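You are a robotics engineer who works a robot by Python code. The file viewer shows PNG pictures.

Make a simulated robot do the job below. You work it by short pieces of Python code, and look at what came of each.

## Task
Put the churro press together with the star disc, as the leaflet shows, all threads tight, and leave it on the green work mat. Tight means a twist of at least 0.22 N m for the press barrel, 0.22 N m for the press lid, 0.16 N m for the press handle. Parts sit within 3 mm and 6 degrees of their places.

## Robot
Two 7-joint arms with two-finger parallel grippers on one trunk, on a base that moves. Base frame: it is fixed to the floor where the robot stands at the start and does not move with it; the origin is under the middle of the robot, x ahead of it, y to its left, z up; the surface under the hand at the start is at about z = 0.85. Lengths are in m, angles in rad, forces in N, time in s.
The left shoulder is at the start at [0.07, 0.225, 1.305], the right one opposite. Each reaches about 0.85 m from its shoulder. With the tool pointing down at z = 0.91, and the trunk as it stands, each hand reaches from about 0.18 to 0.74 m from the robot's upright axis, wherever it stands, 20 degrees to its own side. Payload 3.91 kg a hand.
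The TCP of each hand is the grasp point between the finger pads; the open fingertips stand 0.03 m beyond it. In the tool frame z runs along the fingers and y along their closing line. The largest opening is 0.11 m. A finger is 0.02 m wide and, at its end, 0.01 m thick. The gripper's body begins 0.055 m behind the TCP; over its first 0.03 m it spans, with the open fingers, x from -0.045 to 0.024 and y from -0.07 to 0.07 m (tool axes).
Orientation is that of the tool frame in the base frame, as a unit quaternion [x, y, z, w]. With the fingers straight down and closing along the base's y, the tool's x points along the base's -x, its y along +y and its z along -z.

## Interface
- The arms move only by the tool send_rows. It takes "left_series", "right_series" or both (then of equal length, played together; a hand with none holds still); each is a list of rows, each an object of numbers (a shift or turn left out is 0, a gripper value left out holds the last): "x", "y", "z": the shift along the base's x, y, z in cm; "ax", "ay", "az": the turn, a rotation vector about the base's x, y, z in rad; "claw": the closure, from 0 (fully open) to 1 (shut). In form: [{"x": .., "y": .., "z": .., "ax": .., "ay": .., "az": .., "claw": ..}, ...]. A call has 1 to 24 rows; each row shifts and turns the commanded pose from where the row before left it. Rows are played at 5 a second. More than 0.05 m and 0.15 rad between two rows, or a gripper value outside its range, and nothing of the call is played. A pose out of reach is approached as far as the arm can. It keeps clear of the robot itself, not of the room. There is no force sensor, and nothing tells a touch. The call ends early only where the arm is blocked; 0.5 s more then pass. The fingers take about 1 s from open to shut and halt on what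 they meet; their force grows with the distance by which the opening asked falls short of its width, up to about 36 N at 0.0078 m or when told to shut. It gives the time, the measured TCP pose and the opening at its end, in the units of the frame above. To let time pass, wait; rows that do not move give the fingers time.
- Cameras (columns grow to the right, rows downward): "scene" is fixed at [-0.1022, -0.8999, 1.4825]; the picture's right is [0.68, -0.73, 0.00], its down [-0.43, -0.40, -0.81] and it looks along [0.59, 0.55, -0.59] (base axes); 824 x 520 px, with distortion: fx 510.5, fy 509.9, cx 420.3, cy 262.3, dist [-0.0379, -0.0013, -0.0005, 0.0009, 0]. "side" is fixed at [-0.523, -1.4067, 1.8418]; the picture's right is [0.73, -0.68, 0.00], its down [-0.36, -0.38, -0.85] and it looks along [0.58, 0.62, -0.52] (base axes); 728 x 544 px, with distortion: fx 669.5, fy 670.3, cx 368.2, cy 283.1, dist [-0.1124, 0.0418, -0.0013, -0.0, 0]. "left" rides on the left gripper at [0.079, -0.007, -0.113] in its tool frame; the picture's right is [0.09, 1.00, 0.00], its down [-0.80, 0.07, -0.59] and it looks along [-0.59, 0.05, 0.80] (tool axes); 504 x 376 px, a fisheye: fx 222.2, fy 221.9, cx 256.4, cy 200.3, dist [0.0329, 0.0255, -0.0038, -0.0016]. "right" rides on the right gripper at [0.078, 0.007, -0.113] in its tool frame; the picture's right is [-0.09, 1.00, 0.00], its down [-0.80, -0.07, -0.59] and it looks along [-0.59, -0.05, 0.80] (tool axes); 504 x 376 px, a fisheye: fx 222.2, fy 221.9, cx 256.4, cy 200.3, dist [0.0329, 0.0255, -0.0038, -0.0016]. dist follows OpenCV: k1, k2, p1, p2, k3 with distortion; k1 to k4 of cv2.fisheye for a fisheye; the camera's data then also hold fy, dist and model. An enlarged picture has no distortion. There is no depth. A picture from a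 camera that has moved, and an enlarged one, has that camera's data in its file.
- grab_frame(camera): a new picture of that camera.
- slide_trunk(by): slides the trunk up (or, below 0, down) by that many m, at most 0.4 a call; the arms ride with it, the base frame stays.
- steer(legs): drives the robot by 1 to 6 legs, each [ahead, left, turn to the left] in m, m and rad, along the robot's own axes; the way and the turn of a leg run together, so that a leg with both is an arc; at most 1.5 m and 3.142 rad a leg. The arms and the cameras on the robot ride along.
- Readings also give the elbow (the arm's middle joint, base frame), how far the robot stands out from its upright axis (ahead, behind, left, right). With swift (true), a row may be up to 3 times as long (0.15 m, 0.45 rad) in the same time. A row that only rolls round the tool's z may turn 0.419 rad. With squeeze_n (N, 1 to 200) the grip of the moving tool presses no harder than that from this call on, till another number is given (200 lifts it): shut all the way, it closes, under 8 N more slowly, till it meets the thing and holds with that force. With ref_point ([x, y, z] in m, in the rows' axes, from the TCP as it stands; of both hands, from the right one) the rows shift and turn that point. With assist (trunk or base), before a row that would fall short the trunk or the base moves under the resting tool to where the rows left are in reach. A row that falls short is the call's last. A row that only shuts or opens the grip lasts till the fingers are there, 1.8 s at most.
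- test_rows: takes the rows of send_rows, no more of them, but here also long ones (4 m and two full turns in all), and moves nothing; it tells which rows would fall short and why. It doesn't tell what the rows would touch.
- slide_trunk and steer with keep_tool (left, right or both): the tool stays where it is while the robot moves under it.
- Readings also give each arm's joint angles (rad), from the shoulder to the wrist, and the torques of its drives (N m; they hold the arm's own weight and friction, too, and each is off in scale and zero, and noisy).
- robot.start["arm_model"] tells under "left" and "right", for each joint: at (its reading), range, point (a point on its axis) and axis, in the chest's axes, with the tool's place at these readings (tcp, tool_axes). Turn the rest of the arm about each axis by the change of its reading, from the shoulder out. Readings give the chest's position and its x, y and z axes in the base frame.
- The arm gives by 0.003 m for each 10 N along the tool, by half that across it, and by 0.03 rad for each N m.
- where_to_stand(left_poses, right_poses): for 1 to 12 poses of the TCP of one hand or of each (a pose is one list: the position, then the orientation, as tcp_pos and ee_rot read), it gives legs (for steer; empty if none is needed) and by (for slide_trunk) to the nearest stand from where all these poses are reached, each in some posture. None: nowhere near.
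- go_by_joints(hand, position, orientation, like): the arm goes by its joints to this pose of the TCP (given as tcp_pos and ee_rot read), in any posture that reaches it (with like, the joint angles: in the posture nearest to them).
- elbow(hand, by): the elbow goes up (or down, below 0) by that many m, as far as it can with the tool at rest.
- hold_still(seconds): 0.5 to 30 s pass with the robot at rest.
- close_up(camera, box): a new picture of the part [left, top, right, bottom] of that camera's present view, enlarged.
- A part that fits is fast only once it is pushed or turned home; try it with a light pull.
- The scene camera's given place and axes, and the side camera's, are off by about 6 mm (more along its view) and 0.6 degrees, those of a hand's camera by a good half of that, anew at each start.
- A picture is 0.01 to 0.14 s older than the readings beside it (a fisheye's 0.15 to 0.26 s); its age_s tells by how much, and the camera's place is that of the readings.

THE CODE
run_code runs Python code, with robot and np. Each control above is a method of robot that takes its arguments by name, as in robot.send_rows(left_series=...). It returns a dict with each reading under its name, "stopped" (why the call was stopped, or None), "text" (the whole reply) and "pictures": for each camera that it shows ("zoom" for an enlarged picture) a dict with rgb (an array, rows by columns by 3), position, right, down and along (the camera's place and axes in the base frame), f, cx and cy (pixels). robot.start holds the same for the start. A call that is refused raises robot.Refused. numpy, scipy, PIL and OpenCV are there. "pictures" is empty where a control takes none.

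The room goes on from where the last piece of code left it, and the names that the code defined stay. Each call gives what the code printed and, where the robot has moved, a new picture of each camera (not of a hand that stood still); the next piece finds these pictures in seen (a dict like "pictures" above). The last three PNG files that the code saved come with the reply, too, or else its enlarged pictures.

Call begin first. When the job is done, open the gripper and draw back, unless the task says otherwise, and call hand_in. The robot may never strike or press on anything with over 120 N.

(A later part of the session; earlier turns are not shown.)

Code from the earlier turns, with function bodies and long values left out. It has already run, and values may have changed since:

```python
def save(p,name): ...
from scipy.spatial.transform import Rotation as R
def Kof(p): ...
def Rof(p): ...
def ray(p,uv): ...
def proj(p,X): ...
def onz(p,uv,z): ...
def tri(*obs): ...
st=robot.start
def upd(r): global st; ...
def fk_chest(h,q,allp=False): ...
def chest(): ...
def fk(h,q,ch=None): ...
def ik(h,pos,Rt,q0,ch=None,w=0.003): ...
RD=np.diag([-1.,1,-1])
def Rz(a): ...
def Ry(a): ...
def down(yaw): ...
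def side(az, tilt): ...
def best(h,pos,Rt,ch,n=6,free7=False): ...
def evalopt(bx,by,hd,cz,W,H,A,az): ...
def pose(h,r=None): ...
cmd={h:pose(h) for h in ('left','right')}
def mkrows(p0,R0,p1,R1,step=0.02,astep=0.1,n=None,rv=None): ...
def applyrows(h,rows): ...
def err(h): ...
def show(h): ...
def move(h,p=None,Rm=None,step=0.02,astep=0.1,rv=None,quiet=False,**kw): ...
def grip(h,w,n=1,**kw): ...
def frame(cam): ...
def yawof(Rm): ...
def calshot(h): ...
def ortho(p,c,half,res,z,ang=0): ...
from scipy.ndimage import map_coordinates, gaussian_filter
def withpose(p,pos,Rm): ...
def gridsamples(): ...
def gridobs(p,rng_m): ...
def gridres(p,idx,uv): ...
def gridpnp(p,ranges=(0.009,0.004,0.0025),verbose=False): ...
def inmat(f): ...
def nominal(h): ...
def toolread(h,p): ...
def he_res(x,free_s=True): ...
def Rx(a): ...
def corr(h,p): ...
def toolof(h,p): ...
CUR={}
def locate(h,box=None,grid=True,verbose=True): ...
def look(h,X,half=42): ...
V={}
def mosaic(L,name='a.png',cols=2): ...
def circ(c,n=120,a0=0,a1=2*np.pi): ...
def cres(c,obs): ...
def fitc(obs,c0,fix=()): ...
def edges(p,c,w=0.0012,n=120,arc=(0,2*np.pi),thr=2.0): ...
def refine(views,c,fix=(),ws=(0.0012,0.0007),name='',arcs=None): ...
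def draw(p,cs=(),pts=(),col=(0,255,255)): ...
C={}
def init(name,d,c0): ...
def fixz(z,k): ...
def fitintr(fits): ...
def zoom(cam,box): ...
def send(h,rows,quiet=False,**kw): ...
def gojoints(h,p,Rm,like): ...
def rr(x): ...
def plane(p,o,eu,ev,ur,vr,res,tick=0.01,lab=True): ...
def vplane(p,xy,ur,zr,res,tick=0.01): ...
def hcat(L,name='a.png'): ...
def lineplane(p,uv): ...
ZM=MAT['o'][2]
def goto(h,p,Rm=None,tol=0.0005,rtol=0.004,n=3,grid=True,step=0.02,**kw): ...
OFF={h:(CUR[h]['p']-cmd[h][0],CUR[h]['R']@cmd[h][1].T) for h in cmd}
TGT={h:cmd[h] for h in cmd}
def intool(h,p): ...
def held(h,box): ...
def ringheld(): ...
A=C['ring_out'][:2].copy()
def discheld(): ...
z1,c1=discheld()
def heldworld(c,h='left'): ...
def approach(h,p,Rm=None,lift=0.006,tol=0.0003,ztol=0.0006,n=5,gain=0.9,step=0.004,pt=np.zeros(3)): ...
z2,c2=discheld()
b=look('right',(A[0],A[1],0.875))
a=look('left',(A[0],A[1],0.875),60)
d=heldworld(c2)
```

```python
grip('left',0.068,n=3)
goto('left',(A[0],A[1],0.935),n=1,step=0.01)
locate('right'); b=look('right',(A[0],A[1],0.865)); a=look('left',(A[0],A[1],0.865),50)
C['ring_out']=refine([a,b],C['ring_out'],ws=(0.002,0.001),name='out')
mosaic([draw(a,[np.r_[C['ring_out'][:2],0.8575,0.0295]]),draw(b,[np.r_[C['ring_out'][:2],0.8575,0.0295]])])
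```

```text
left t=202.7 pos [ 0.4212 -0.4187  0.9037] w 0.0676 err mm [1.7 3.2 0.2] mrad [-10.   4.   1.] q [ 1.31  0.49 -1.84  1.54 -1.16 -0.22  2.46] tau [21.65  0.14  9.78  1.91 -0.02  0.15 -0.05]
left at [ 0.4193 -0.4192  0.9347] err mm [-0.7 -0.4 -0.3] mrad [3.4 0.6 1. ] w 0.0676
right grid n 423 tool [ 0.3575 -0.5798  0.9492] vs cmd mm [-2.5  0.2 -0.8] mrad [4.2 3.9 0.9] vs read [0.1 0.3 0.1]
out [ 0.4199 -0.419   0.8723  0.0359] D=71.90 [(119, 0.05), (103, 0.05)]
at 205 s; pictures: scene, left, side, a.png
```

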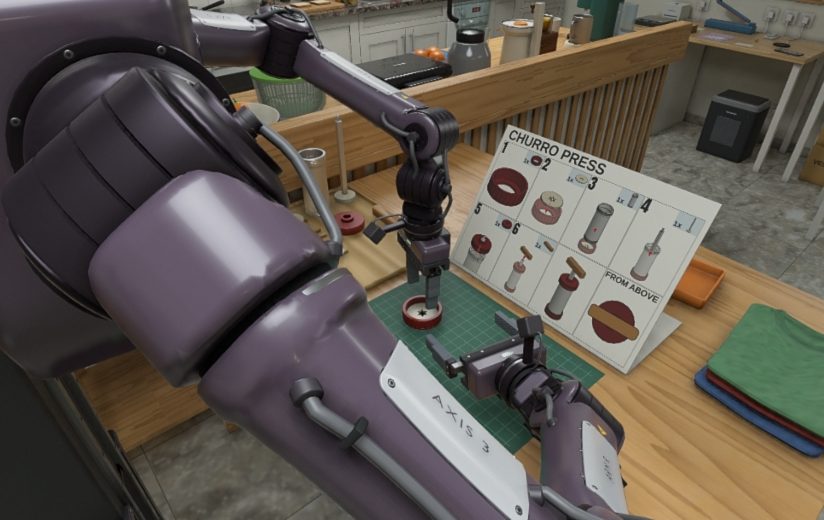

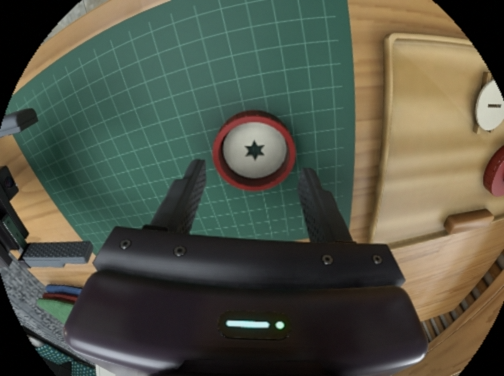

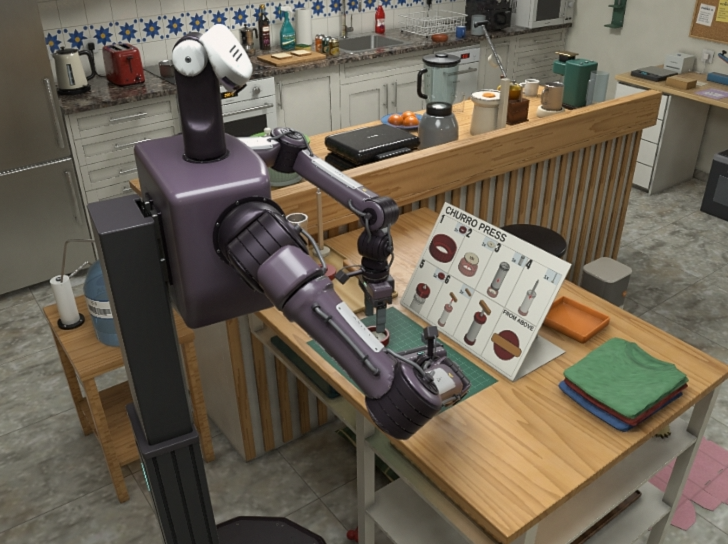

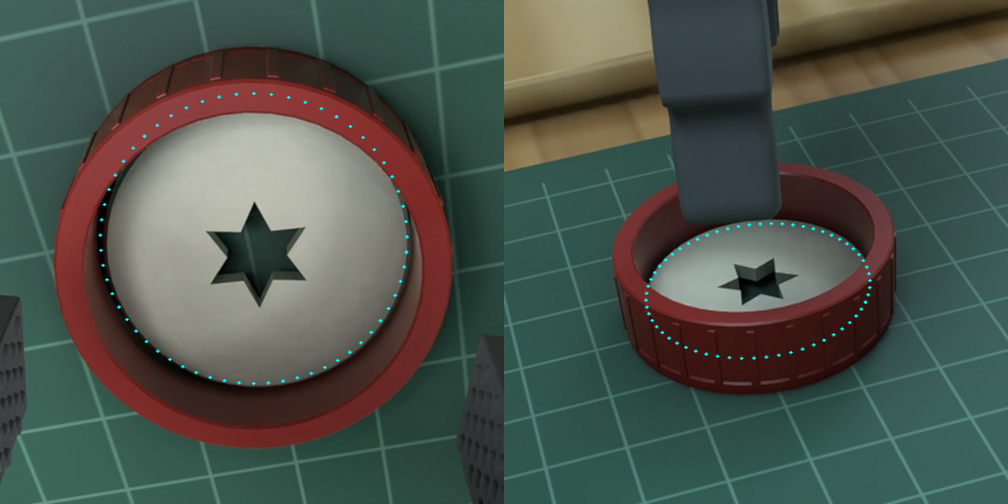

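```python
la=[(255,201),(305,227),(306,280),(260,307),(210,285),(206,231)]; lb=[(270,257),(294,274),(279,300),(236,305),(213,287),(229,261)]
Xb=onz(b,lb,0.858)
for u in la:
    X=onz(a,u,0.858); j=np.argmin(np.linalg.norm(Xb-X,axis=1)); print(tri((a,u),(b,lb[j])))
c=np.r_[C['ring_out'][:2],0.858,0.0293]
obs=[(a,edges(a,c,0.0015,arc=(-2.0,1.2))),(b,edges(b,c,0.0015,arc=(0,2.4)))]; c=fitc(obs,c); print(c)
```

```text
(array([ 0.4101, -0.4155,  0.8586]), array([0.0001, 0.0001]))
(array([ 0.4176, -0.408 ,  0.8595]), array([0.0001, 0.0001]))
(array([ 0.4283, -0.4109,  0.8589]), array([0.0001, 0.0001]))
(array([ 0.4309, -0.4212,  0.859 ]), array([0.0001, 0.0001]))
(array([ 0.4234, -0.4291,  0.8586]), array([0.0003, 0.0003]))
(array([ 0.4126, -0.4261,  0.8589]), array([0.0002, 0.0002]))
[ 0.4205 -0.4185  0.8587  0.0289]
at 205 s; pictures: none, as the robot has not moved
```

```python
A=C['ring_out'][:2].copy()
move('left',(0.43,-0.36,1.07),down(-0.3),step=0.03,quiet=True)
grip('left',0.084)
move('left',(0.515,-0.05,1.075),down(-0.12),step=0.025,quiet=True)
goto('left',(0.527,0.028,1.065),down(-0.12),n=1,step=0.012,grid=False); show('left')
locate('right'); a=look('left',(0.528,0.028,1.003),55); b=look('right',(0.528,0.028,1.02)); V['btop5']=a; V['btopR5']=b
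c=refine([a],C['btop'],ws=(0.003,0.001),fix=(2,),name='out'); ci=refine([a],np.r_[c[:3],0.0275],ws=(0.002,0.001),fix=(2,),name='in')
hcat([draw(a,[c,ci]),draw(b,[c]),vplane(b,c,(-0.04,0.04),(0.97,1.02),0.00015,0.005)])
```

```text
left t=207.8 pos [ 0.4308 -0.3589  1.072 ] w 0.0839 err mm [0.8 1.1 2. ] mrad [-6. -1.  5.] q [ 1.82  0.74 -1.97  1.92 -1.28  0.09  2.69] tau [20.37 -1.5  10.08 -0.92  0.    0.13 -0.01]
left at [0.525  0.0268 1.0641] err mm [-2.  -1.2 -0.9] mrad [-4.3 -4.2  1.9] w 0.0839
left t=214.1 pos [0.5255 0.027  1.0644] w 0.0839 err mm [ 0.3  1.8 -1. ] mrad [-10.  -0.   3.] q [ 1.96  1.32 -2.2   1.27 -1.36  0.16  1.65] tau [15.71 -8.94  9.73 -1.41 -0.05  0.15 -0.02]
right grid n 424 tool [ 0.3578 -0.5783  0.9493] vs cmd mm [-2.2  1.7 -0.7] mrad [2.6 4.3 1. ] vs read [ 0.7 -0.7  0.3]
out [0.5261 0.0253 1.0024 0.0326] D=65.24 [(119, 0.04)]
in [0.5262 0.0254 1.0024 0.0281] D=56.13 [(120, 0.1)]
at 215 s; pictures: scene, left, side, a.png
```

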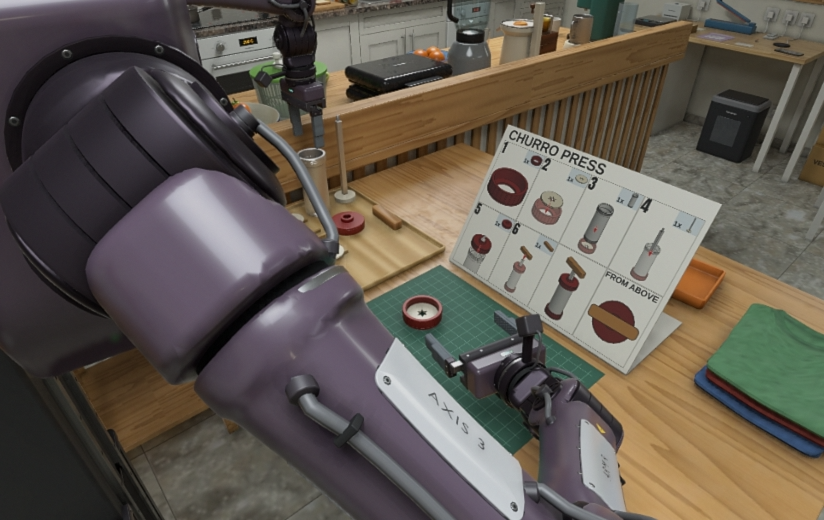

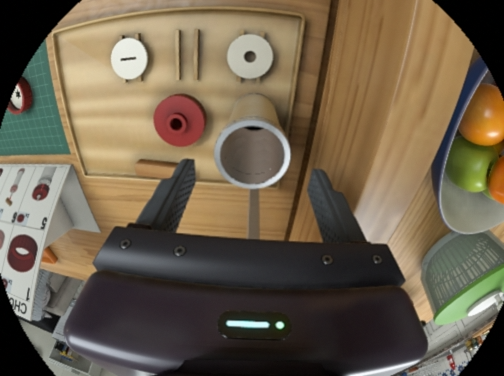

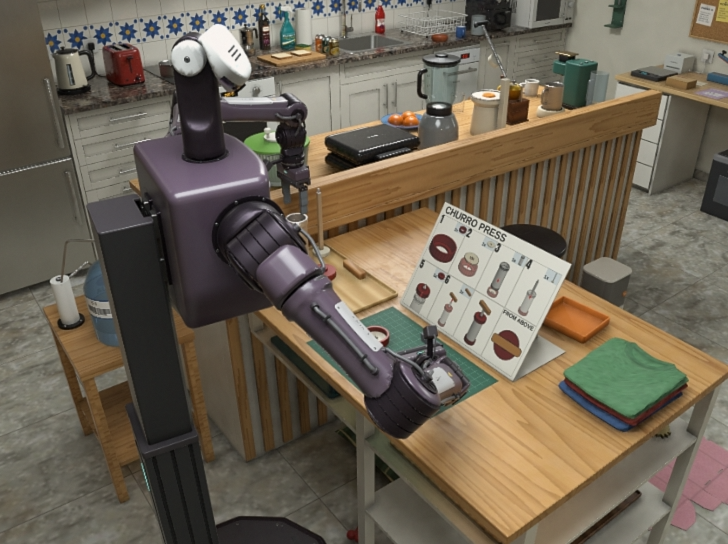

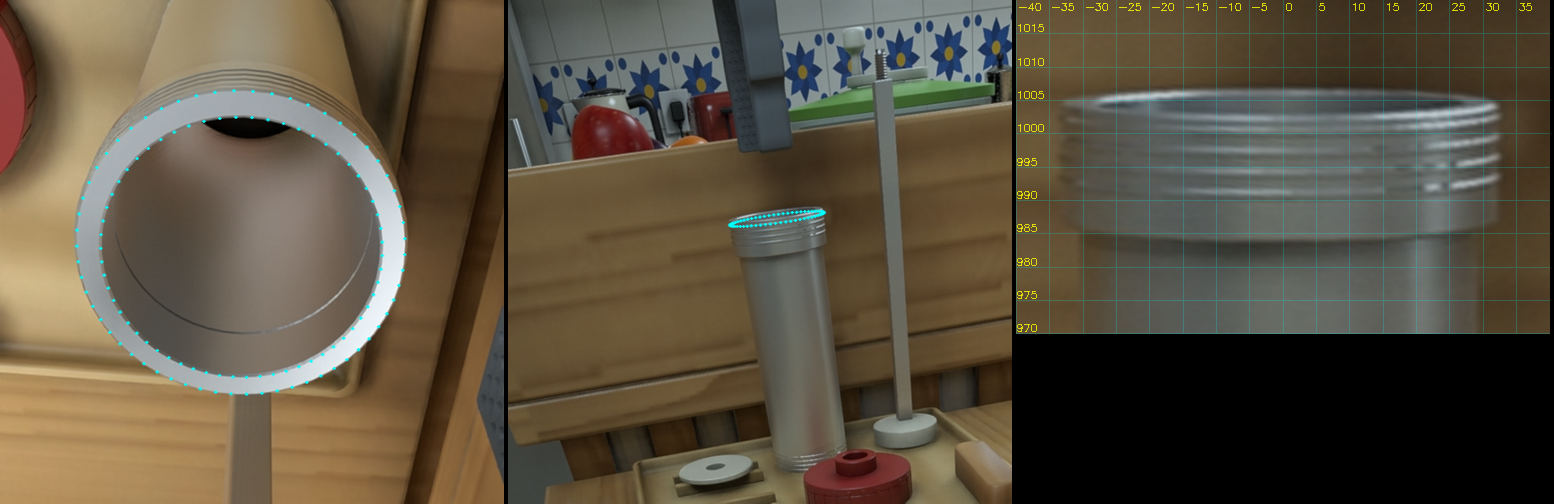

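```python
c=refine([a],np.r_[0.5251,0.0253,1.0045,0.0322],ws=(0.002,0.001),fix=(2,),name='out'); C['btop']=c
goto('left',(c[0],c[1],1.001),n=1,step=0.008,grid=False)
def barrelheld(z0=0.0035,r=0.0322):
    z=held('left',[186,125,326,265]); c=fitc([(z,edges(z,np.array([0,0,z0,r]),0.003))],np.array([0,0,z0,r]),fix=(3,)); c=refine([z],c,ws=(0.002,0.001),fix=(3,),name='barrel in tool'); return z,c
z1,c1=barrelheld(); b=look('right',(0.528,0.028,1.0))
mosaic([draw(z1,[c1]),b])
```

```text
out [0.5251 0.0253 1.0045 0.0322] D=64.45 [(119, 0.04)]
left at [0.526  0.0246 1.0013] err mm [ 0.9 -0.7  0.3] mrad [ 0.8  3.  -0.6] w 0.0839
barrel in tool [-0.0011 -0.0001  0.0039  0.0322] D=64.40 [(116, 0.11)]
at 217 s; pictures: scene, left, side, a.png
```

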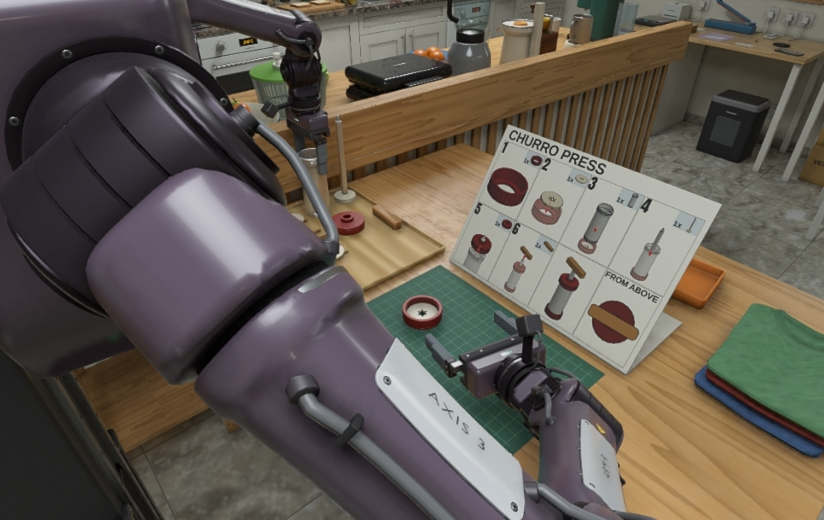

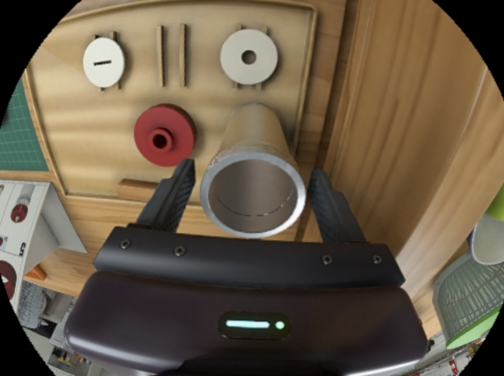

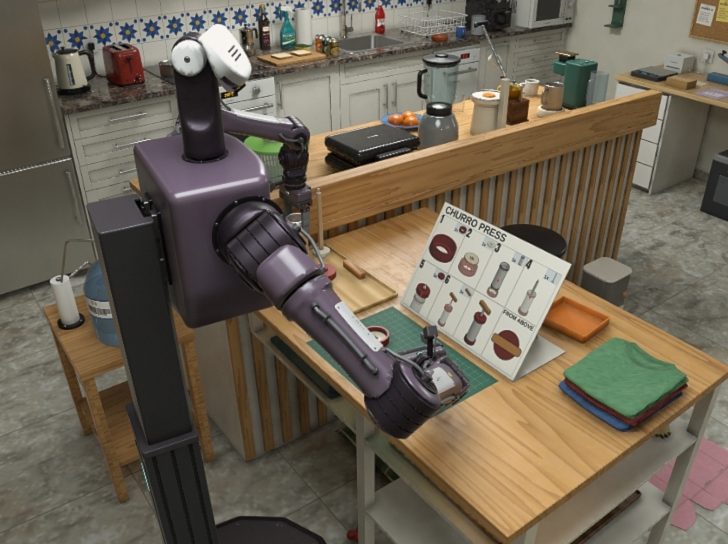

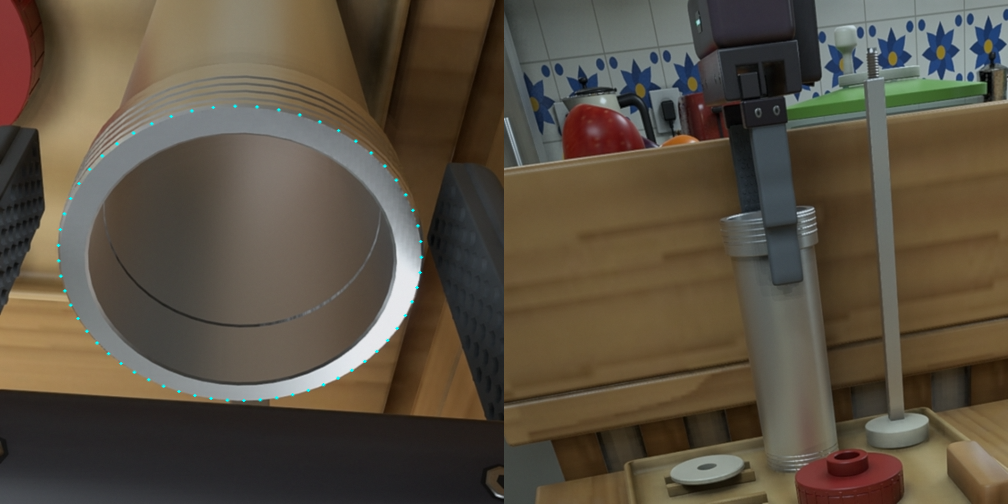

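```python
move('left',cmd['left'][0]+[-0.0013,0.0002,0.004],quiet=True); move('left',cmd['left'][0]+[0,0,-0.004])
z1,c1=barrelheld()
grip('left',0,n=4,squeeze_n=34)
z1,c1=barrelheld()
move('left',cmd['left'][0]+[0,0,0.008],step=0.003); z2,c2=barrelheld(); b=look('right',(0.528,0.028,0.93))
mosaic([draw(z2,[c2]),b])
```

```text
left t=218.4 pos [0.5246 0.0265 1.0023] w 0.0839 err mm [0.6 2.6 0. ] mrad [-10.   1.   3.] q [ 1.78  1.27 -2.2   1.24 -1.18  0.19  1.69] tau [15.38 -5.64  9.07 -1.73  0.09  0.17 -0.07]
barrel in tool [ 0.0008 -0.0001  0.0033  0.0322] D=64.40 [(118, 0.1)]
left t=220.7 pos [0.5245 0.0268 1.0018] w 0.065 err mm [ 0.5  2.9 -0.5] mrad [-7.  5.  3.] q [ 1.78  1.27 -2.2   1.24 -1.18  0.19  1.69] tau [17.8  -4.43  9.88 -1.68 -0.06  0.06 -0.05]
barrel in tool [-0.0005 -0.0002  0.005   0.0322] D=64.40 [(116, 0.17)]
left t=221.7 pos [0.5251 0.0246 1.0108] w 0.065 err mm [1.1 0.7 0.5] mrad [-9.  5.  3.] q [ 1.8   1.28 -2.19  1.25 -1.21  0.18  1.68] tau [16.34 -5.65  9.75 -2.01  0.04  0.18 -0.03]
barrel in tool [-0.0004 -0.0002  0.0049  0.0322] D=64.40 [(119, 0.22)]
at 222 s; pictures: scene, left, side, a.png
```

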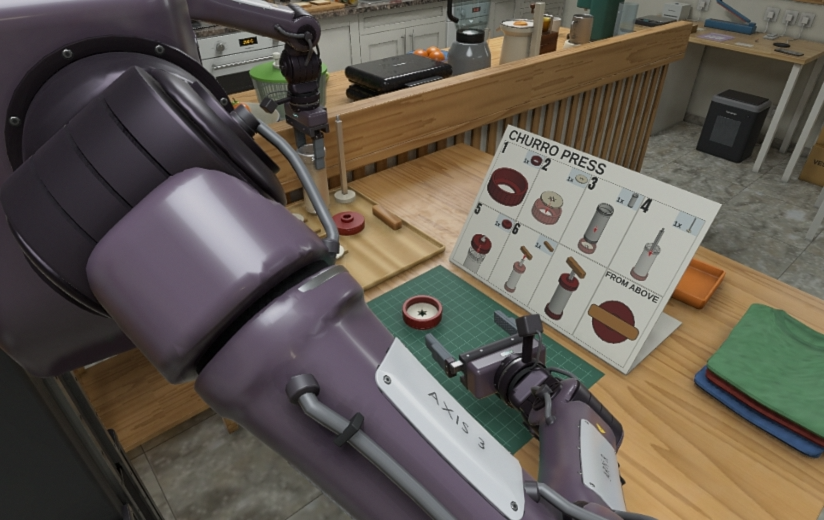

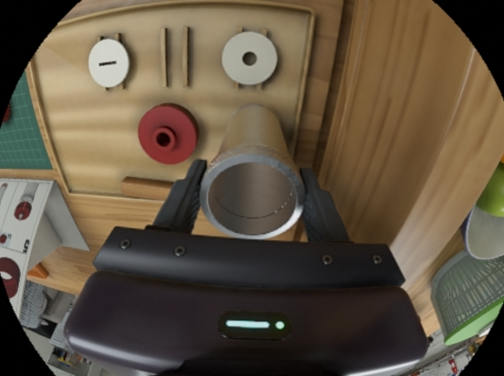

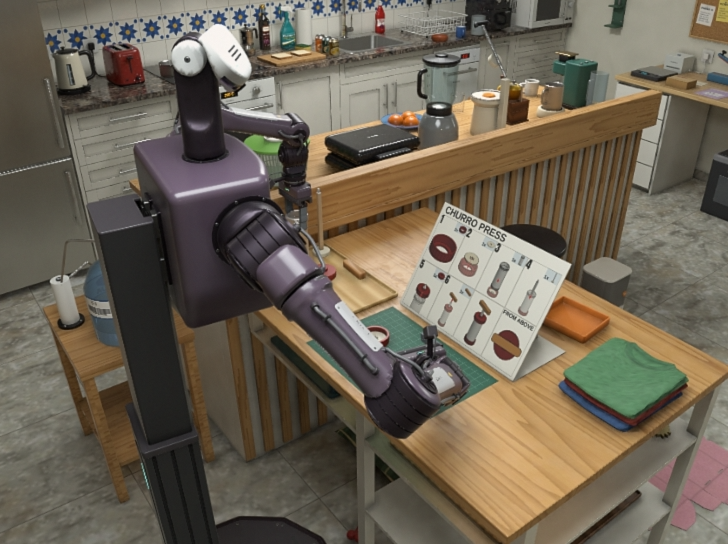

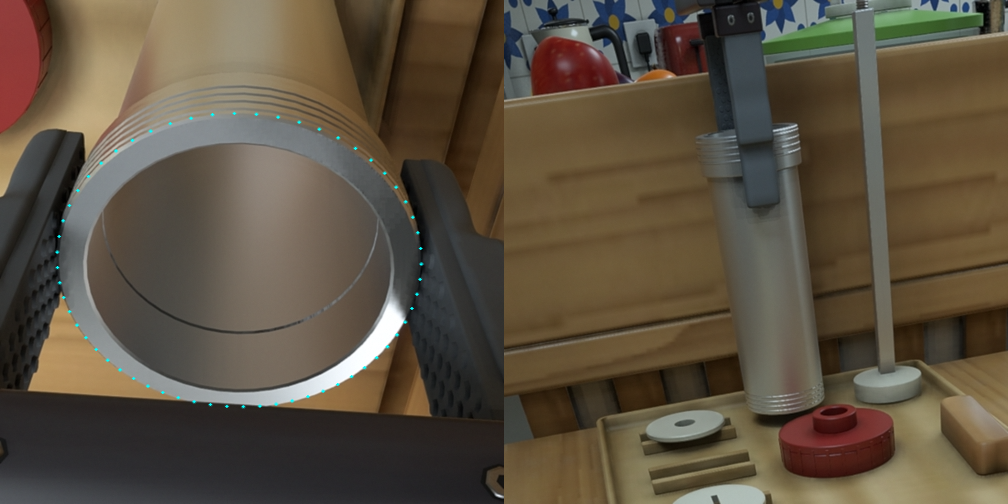

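```python
move('left',cmd['left'][0]+[0,0,0.045],step=0.008,quiet=True)
move('left',(0.50,-0.12,1.055),down(-0.2),step=0.015,quiet=True)
move('left',(A[0],A[1],1.055),down(-0.35),step=0.015)
goto('left',(A[0],A[1],1.028),down(-0.35),n=2,step=0.008); show('left')
z2,c2=barrelheld()
locate('right'); b=look('right',(A[0],A[1],0.88)); b2=look('right',(A[0],A[1],1.02)); b3=look('right',(A[0],A[1],0.95),95); a=look('left',(A[0],A[1],0.875),42)
hcat([a['rgb'],b['rgb'],vplane(b3,A,(-0.05,0.05),(0.83,1.05),0.0003,0.01)])
```

```text
left t=231.6 pos [ 0.4216 -0.4157  1.0542] w 0.065 err mm [ 1.7  3.3 -0.8] mrad [-5.  5.  8.] q [ 1.72  0.56 -1.91  1.83 -1.28  0.06  2.74] tau [23.35 -0.68 11.06 -0.23  0.05  0.22  0.  ]
left at [ 0.4212 -0.4173  1.0299] err mm [1.3 1.6 1.9] mrad [-0.1 -1.8 -4.2] w 0.065
left at [ 0.4193 -0.419   1.0273] err mm [-0.6 -0.  -0.7] mrad [ 0.5 -0.9  4.6] w 0.065
left t=234.2 pos [ 0.4196 -0.4182  1.0273] w 0.065 err mm [1.8 3.3 0.3] mrad [-9.  0.  3.] q [ 1.66  0.54 -1.93  1.8  -1.25  0.    2.73] tau [21.89 -0.59 11.   -0.16  0.02  0.13 -0.03]
barrel in tool [ 0.0006 -0.0003  0.0041  0.0322] D=64.40 [(111, 0.17)]
right grid n 426 tool [ 0.3575 -0.5797  0.9492] vs cmd mm [-2.5  0.3 -0.8] mrad [4.3 4.  1. ] vs read [-0.   0.6 -0.1]
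at 235 s; pictures: scene, left, side, a.png
```

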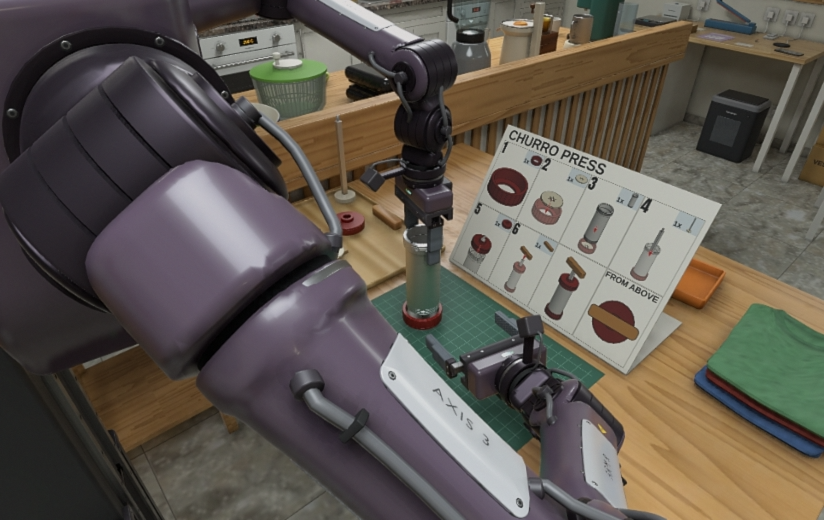

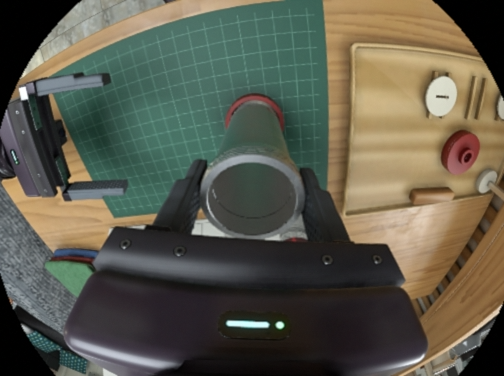

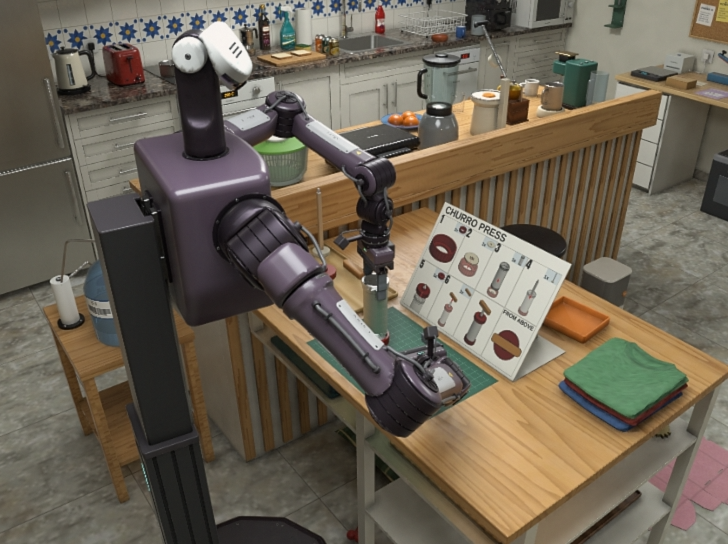

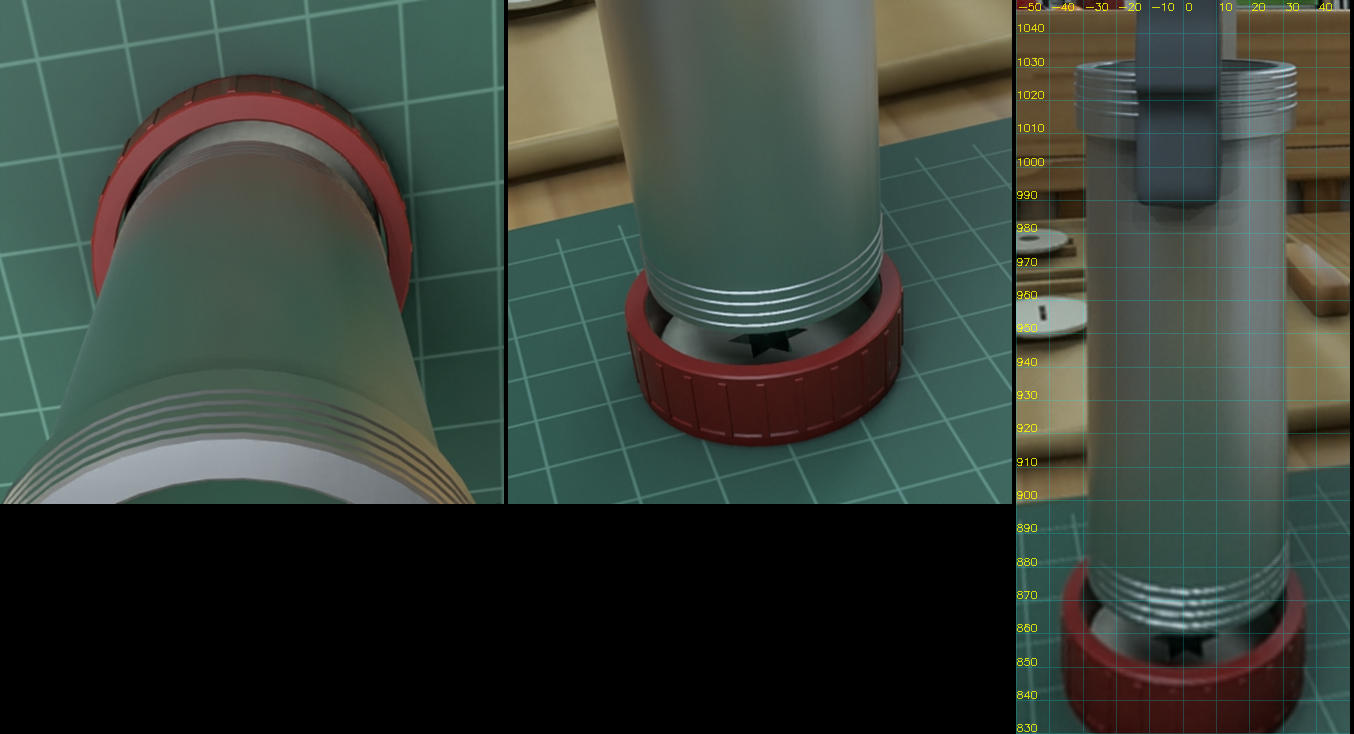

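```python
def sil(p,xy,r,zs,w=0.003,thr=0):
    """lateral offset and radius of an upright cylinder's outline at the heights zs"""
    d=np.r_[np.array(xy)[:2]-p['position'][:2],0]; D=np.linalg.norm(d); d/=D; eu=np.cross(d,[0,0,1.]); a0=np.arcsin(r/D); Lt=np.sqrt(D*D-r*r)
    g=gaussian_filter(p['rgb'].astype(float),(0.7,0.7,0)); s=np.linspace(-w,w,121); out=[]
    for z in zs:
        an=[]
        for sg in (-1,1):
            a=sg*a0+s/Lt; pr=0
            for dz in np.linspace(-0.002,0.002,7):
                X=np.r_[p['position'][:2],z+dz]+Lt*(np.cos(a)[:,None]*d+np.sin(a)[:,None]*eu); u=proj(p,X)
                pr=pr+np.stack([map_coordinates(g[...,k],[u[:,1],u[:,0]],order=1,mode='nearest') for k in range(3)],-1)/7
            e=gaussian_filter(np.linalg.norm(np.gradient(pr,axis=0),axis=1),2); an.append(a[e.argmax()])
        out.append((z,(an[0]+an[1])/2*D*1000,np.sin((an[1]-an[0])/2)*D*2000))
    return eu[:2],np.array(out)
print(*sil(b,A,0.0298,np.arange(0.892,0.93,0.008)),sep='\n')
print(*sil(b3,A,0.0298,np.arange(0.9,1.005,0.015)),sep='\n')
print(*sil(a,A,0.0298,np.arange(0.895,0.98,0.012)),sep='\n')
```

```text
[ 0.9465 -0.3226]
[[ 0.892  -0.1006 62.9988]
 [ 0.9     1.2576 59.8   ]
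 [ 0.908   1.4085 59.4   ]
 [ 0.916   1.157  59.7   ]
 [ 0.924   1.157  59.6   ]]
[ 0.9465 -0.3226]
[[ 0.9     0.4779 56.0487]
 [ 0.915  -0.2012 56.8993]
 [ 0.93    1.0815 59.15  ]
 [ 0.945   1.1318 59.45  ]
 [ 0.96    0.0252 57.4495]
 [ 0.975  -0.327  62.8489]
 [ 0.99    0.83   59.75  ]]
[-0.2777 -0.9607]
[[ 0.895   0.1879 59.45  ]
 [ 0.907   0.2684 58.9995]
 [ 0.919   0.3221 58.8994]
 [ 0.931   0.9125 59.9998]
 [ 0.943   0.1342 58.5486]
 [ 0.955   0.4026 59.0496]
 [ 0.967   0.3489 59.1497]
 [ 0.979   1.4225 60.9476]]
at 235 s; pictures: none, as the robot has not moved
```

```python
PB=np.array([0.0016,0.0,-0.147])
approach('left',(A[0],A[1],0.8745),down(-0.35),pt=PB,tol=0.0005,ztol=0.001,gain=0.7)
b=look('right',(A[0],A[1],0.88)); a=look('left',(A[0],A[1],0.875),42)
print(*sil(b,A,0.0298,np.arange(0.895,0.93,0.008),w=0.002),sep='\n'); print(*sil(a,A,0.0298,np.arange(0.895,0.93,0.008),w=0.002),sep='\n')
mosaic([a,b])
```

```text
left tcp [ 0.4186 -0.4188  1.0209] err mm [ 0.25 -0.26 -0.55] mrad [ 1.2  0.1 -3.8] w 0.065
[ 0.9465 -0.3226]
[[ 0.895  -0.8216 61.9661]
 [ 0.903   0.5869 59.3667]
 [ 0.911   0.2012 59.5333]
 [ 0.919   0.2683 59.7333]
 [ 0.927   0.2515 59.6333]]
[-0.2845 -0.9587]
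[[ 0.895   0.2503 59.7333]
 [ 0.903   0.3396 59.4333]
 [ 0.911   0.3575 59.4666]
 [ 0.919   0.3754 59.5   ]
 [ 0.927   0.9831 60.632 ]]
at 236 s; pictures: scene, left, side, a.png
```

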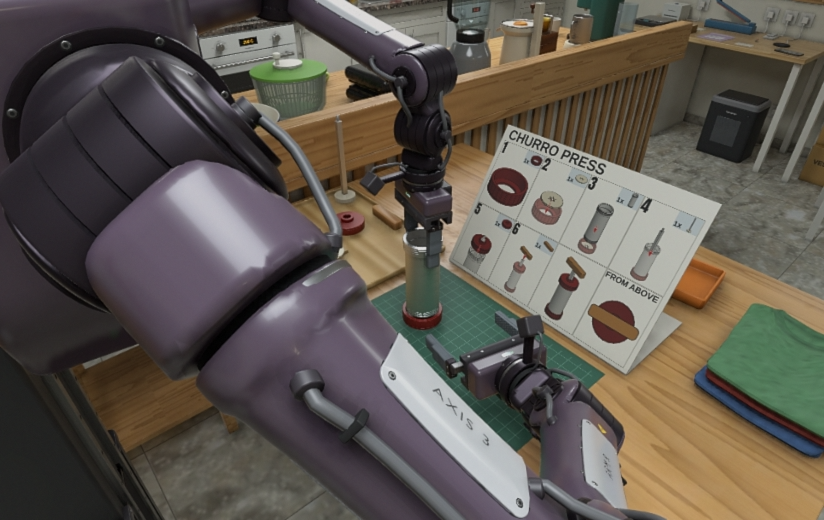

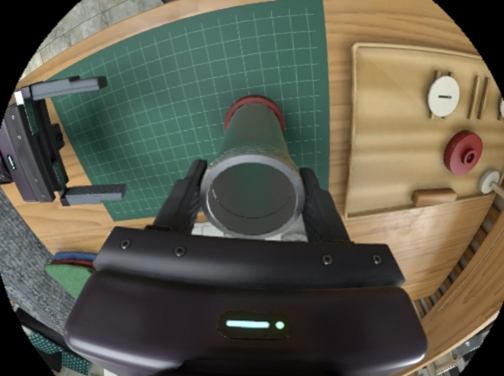

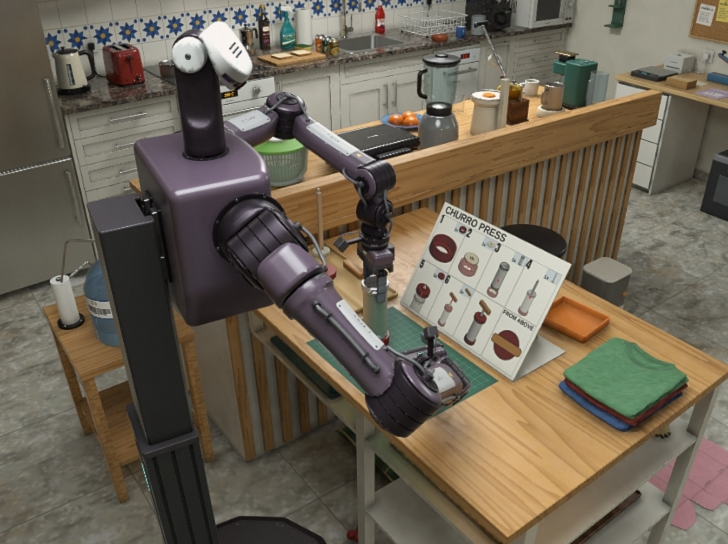

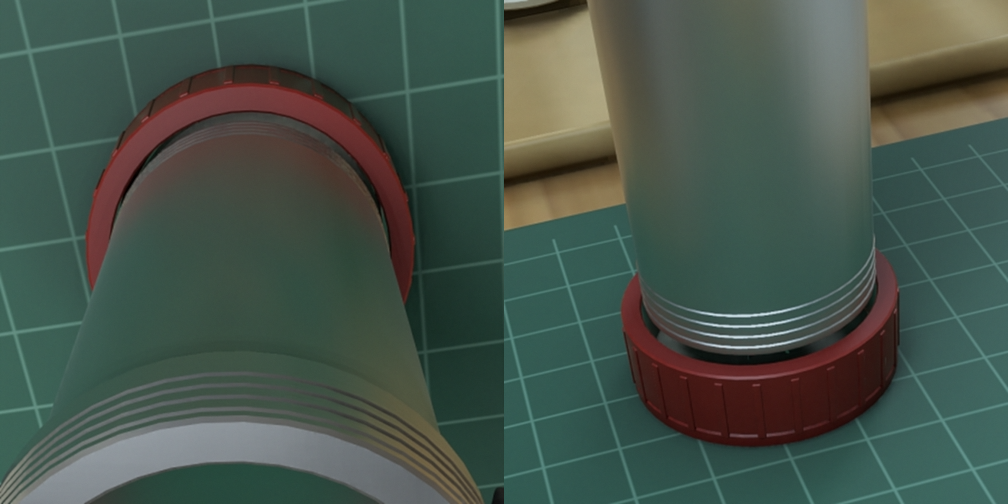

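```python
def stepdown(h,dz,n,give=0.0022,pt=np.zeros(3),ref=None):
    z0=CUR[h]['p'][2]-cmd[h][0][2] if ref is None else ref
    for i in range(n):
        move(h,cmd[h][0]+[0,0,-dz],step=0.002,quiet=True); c=locate(h,verbose=False)
        g=c['p'][2]-cmd[h][0][2]-z0
        print('tcp',c['p'],'pt',c['p']+c['R']@(RD@pt),'give %.1f'%(g*1000),'tilt',np.round(c['R'][:2,2]*1000,1),'tau',st[h+'_joint torques'])
        if g>give: break
    return z0
print(OFF['left'][0])
z0=stepdown('left',0.003,6,pt=PB)
b=look('right',(A[0],A[1],0.88)); a=look('left',(A[0],A[1],0.875),42); z2,c2=barrelheld()
mosaic([a,b])
```

```text
[ 0.0017  0.0021 -0.0003]
tcp [ 0.4179 -0.4191  1.0183] pt [ 0.4193 -0.4195  0.8713] give 0.3 tilt [-0.4  1.4] tau [22.67, 0.11, 10.65, 0.09, -0.04, 0.13, -0.04]
tcp [ 0.4183 -0.4183  1.0153] pt [ 0.4197 -0.4187  0.8683] give 0.4 tilt [-0.3  1.4] tau [22.75, 0.2, 10.69, -0.14, -0.03, 0.14, -0.03]
tcp [ 0.4189 -0.4184  1.0144] pt [ 0.4203 -0.4189  0.8674] give 2.4 tilt [-0.6  0.6] tau [18.69, -0.93, 8.27, 0.38, 0.22, 0.17, -0.03]
barrel in tool [ 0.0006 -0.0003  0.0041  0.0322] D=64.40 [(111, 0.13)]
at 240 s; pictures: scene, left, side, a.png
```

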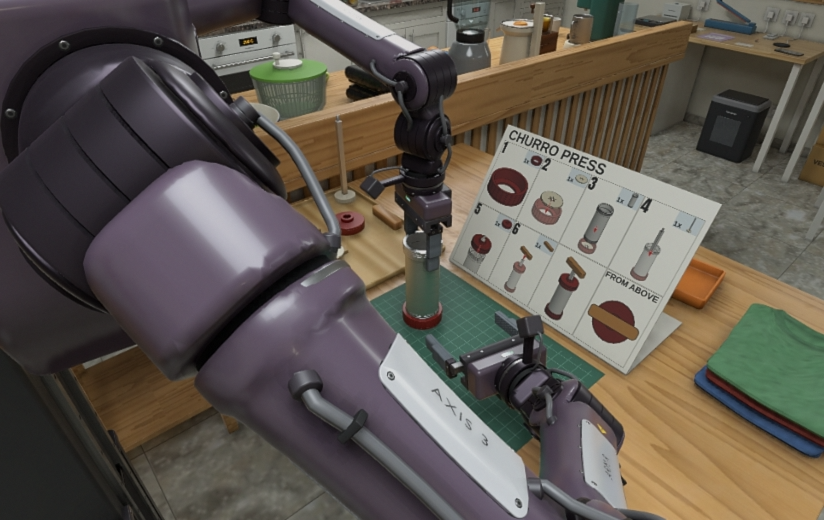

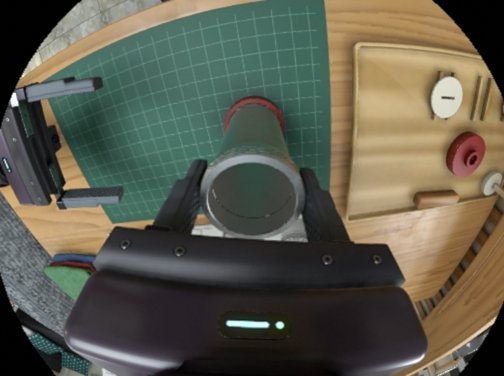

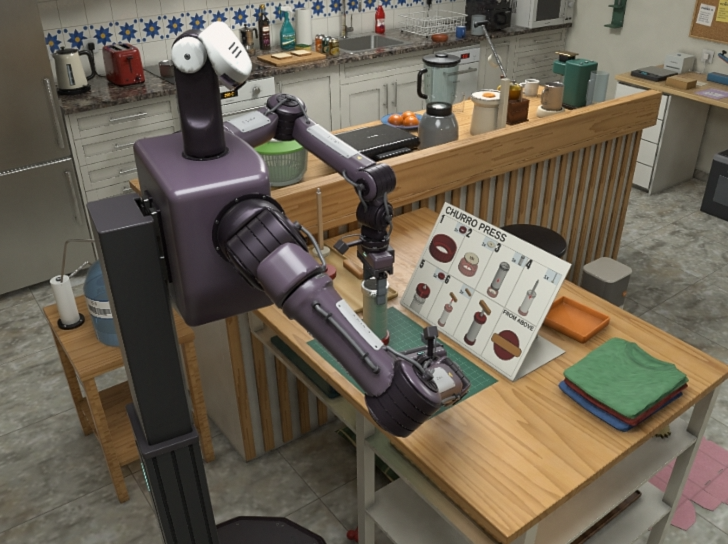

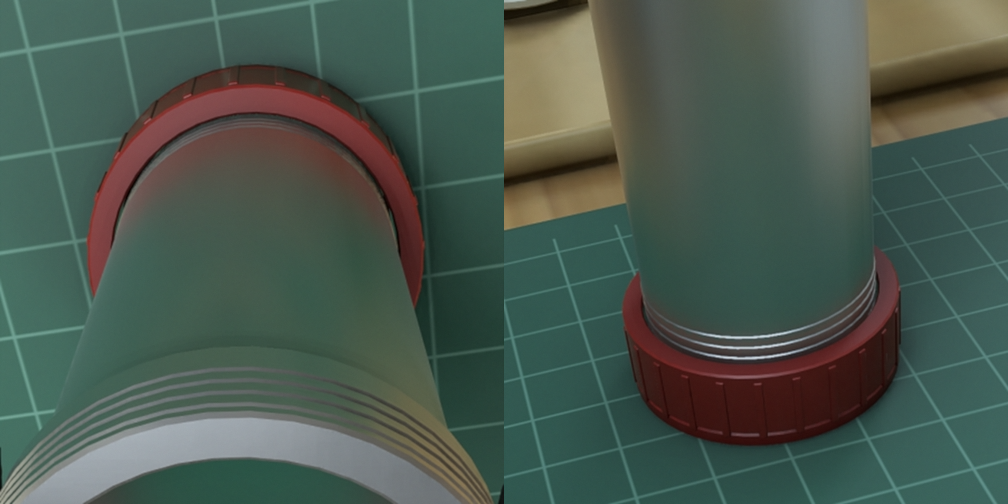

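```python
RH=side(1.2,0.49); G=np.array([A[0],A[1],ZM+0.0155]); PH=G-0.022*RH[:,2]; hz=np.array([np.cos(1.2),np.sin(1.2),0])
print(PH)
grip('right',0.095)
pre=PH-0.07*hz+[0,0,0.02]
print(robot.test_rows(right_series=mkrows(*cmd['right'],pre,RH,n=4)+mkrows(pre,RH,PH,RH,n=3))['text'])
OFF['right']=(CUR['right']['p']-cmd['right'][0],CUR['right']['R']@cmd['right'][1].T)
goto('right',pre,RH,n=1,step=0.015); show('right')
b=look('right',(A[0],A[1],0.87),60); c=refine([b],C['ring_out'],fix=(2,3),name='ring',arcs=[(1.2+1.7,1.2+4.6)])
goto('right',PH-0.02*hz+[0,0,0.006],RH,n=1,step=0.008); show('right')
locate('left')
a=look('left',PH,70); b=look('right',(A[0],A[1],0.87),70)
s=zoom('scene',[370,150,540,370])
hcat([a['rgb'],b['rgb'],s['rgb']])
```

```text
[ 0.4128 -0.4371  0.8766]
right t=240.5 pos [ 0.3578 -0.5803  0.9494] w 0.0951 err mm [-2.2 -0.3 -0.6] mrad [-2. -2.  3.] q [ 0.55  0.87 -1.28  1.53 -0.31  0.68 -2.61] tau [11.27  4.55  5.91  4.92  0.87  0.87 -0.07]
every row is in reach
right at [ 0.3889 -0.5013  0.8972] err mm [1.4 1.  0.6] mrad [-5.8 -2.3 -2. ] w 0.0951
right t=242.9 pos [ 0.3892 -0.5021  0.8983] w 0.0951 err mm [-0.7  0.5  0.8] mrad [ 0.  1. -0.] q [ 0.66  0.63 -1.38  1.45 -0.41  0.27 -2.59] tau [12.52  1.16  6.03  5.51  0.95  0.8  -0.07]
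ring [ 0.42   -0.419   0.8723  0.0359] D=71.90 [(114, 0.04)]
right at [ 0.4067 -0.4568  0.8826] err mm [ 1.1 -1.1 -0.1] mrad [ 2.3  3.2 -2.2] w 0.0951
right t=245.3 pos [ 0.4081 -0.4574  0.8817] w 0.0951 err mm [ 1.5 -0.4 -1.2] mrad [-0.  5. -5.] q [ 0.67  0.48 -1.39  1.33 -0.4   0.24 -2.59] tau [13.36 -0.83  5.79  5.83  0.89  0.81 -0.06]
left grid n 419 tool [ 0.4191 -0.4183  1.0143] vs cmd mm [2.1 2.6 2.1] mrad [-9.6 -2.2 -1. ] vs read [-0.7 -0.4 -0.6]
at 246 s; pictures: scene, right, side, a.png
```

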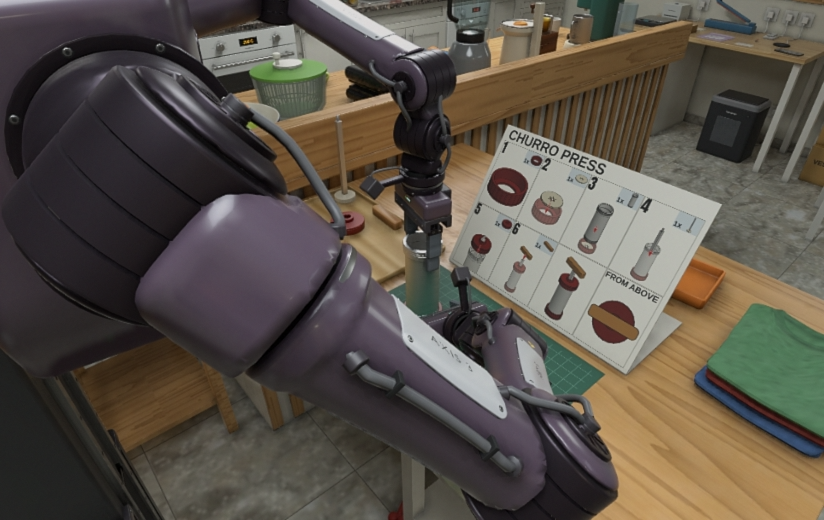

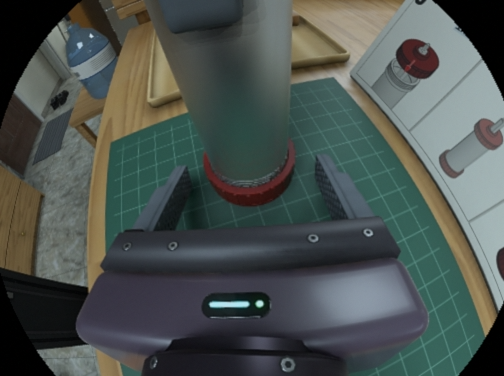

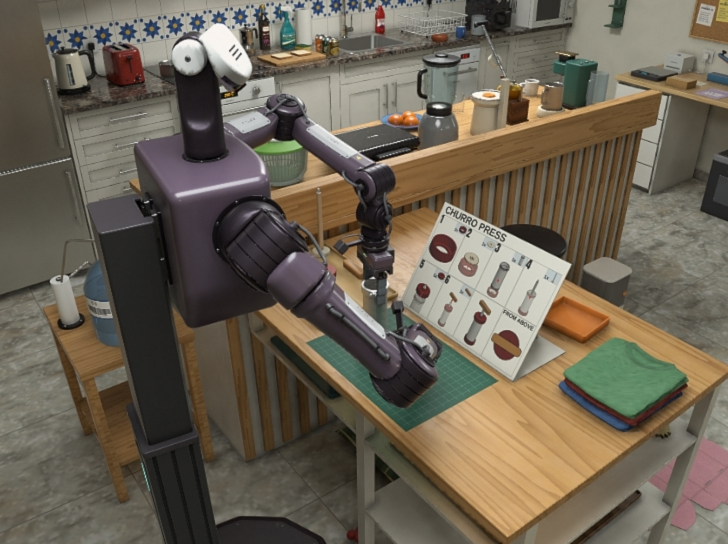

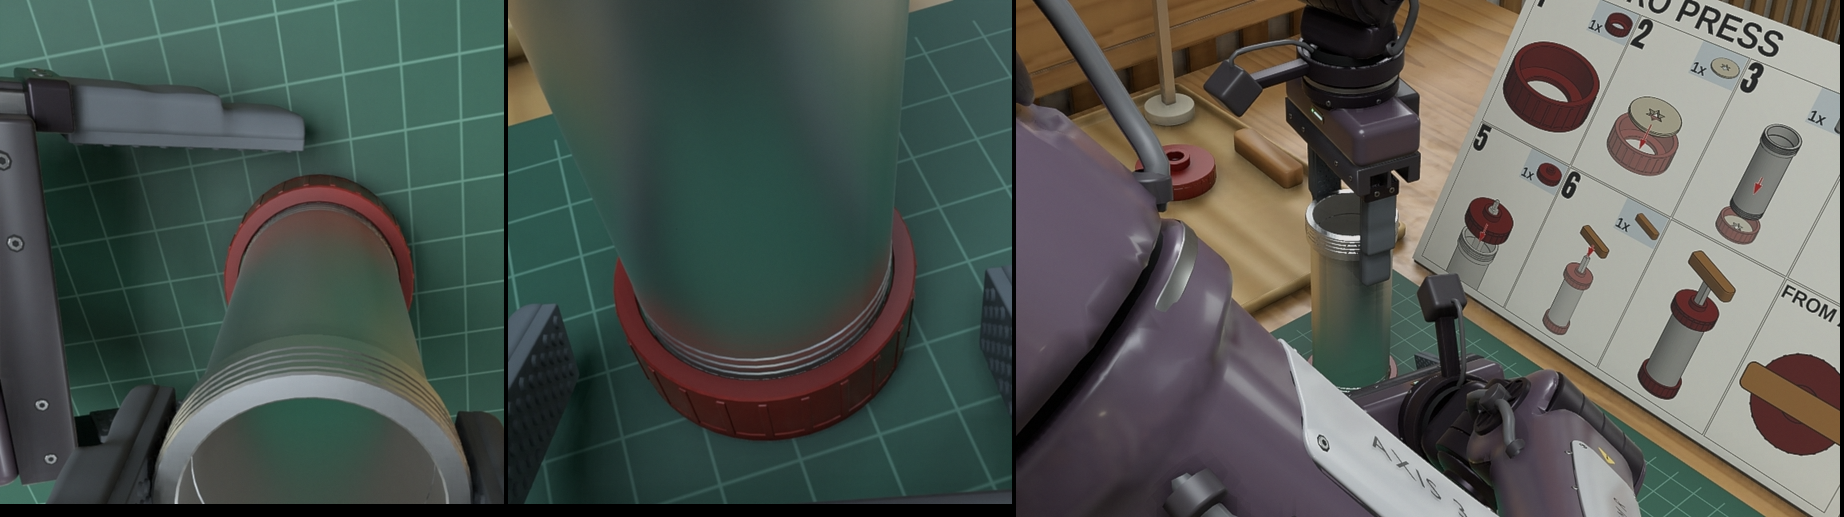

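```python
goto('right',PH+[0,0,0.0005],RH,n=3,step=0.006,tol=0.0008,rtol=0.006); show('right')
print('ring in right tool',(G-CUR['right']['p'])@CUR['right']['R'])
a=look('left',PH,70); b=look('right',(A[0],A[1],0.87),70)
mosaic([a,b])
```

```text
right at [ 0.4125 -0.4387  0.8779] err mm [-0.4 -1.6  0.8] mrad [-3.7 -1.6 -1.5] w 0.0951
right at [ 0.413  -0.4362  0.8769] err mm [ 0.1  0.8 -0.2] mrad [-3.7 -1.9 -1.4] w 0.0951
right at [ 0.4123 -0.4366  0.8772] err mm [-0.6  0.4  0.1] mrad [ 5.5 -0.7  4.5] w 0.0951
right t=250.2 pos [ 0.4133 -0.4369  0.8765] w 0.0951 err mm [ 0.3 -0.5 -0.4] mrad [ 1.  1. -2.] q [ 0.67  0.42 -1.4   1.28 -0.39  0.24 -2.6 ] tau [13.49 -1.31  5.48  5.53  0.89  0.79 -0.07]
ring in right tool [-0.0008  0.0008  0.0221]
at 250 s; pictures: scene, right, side, a.png
```

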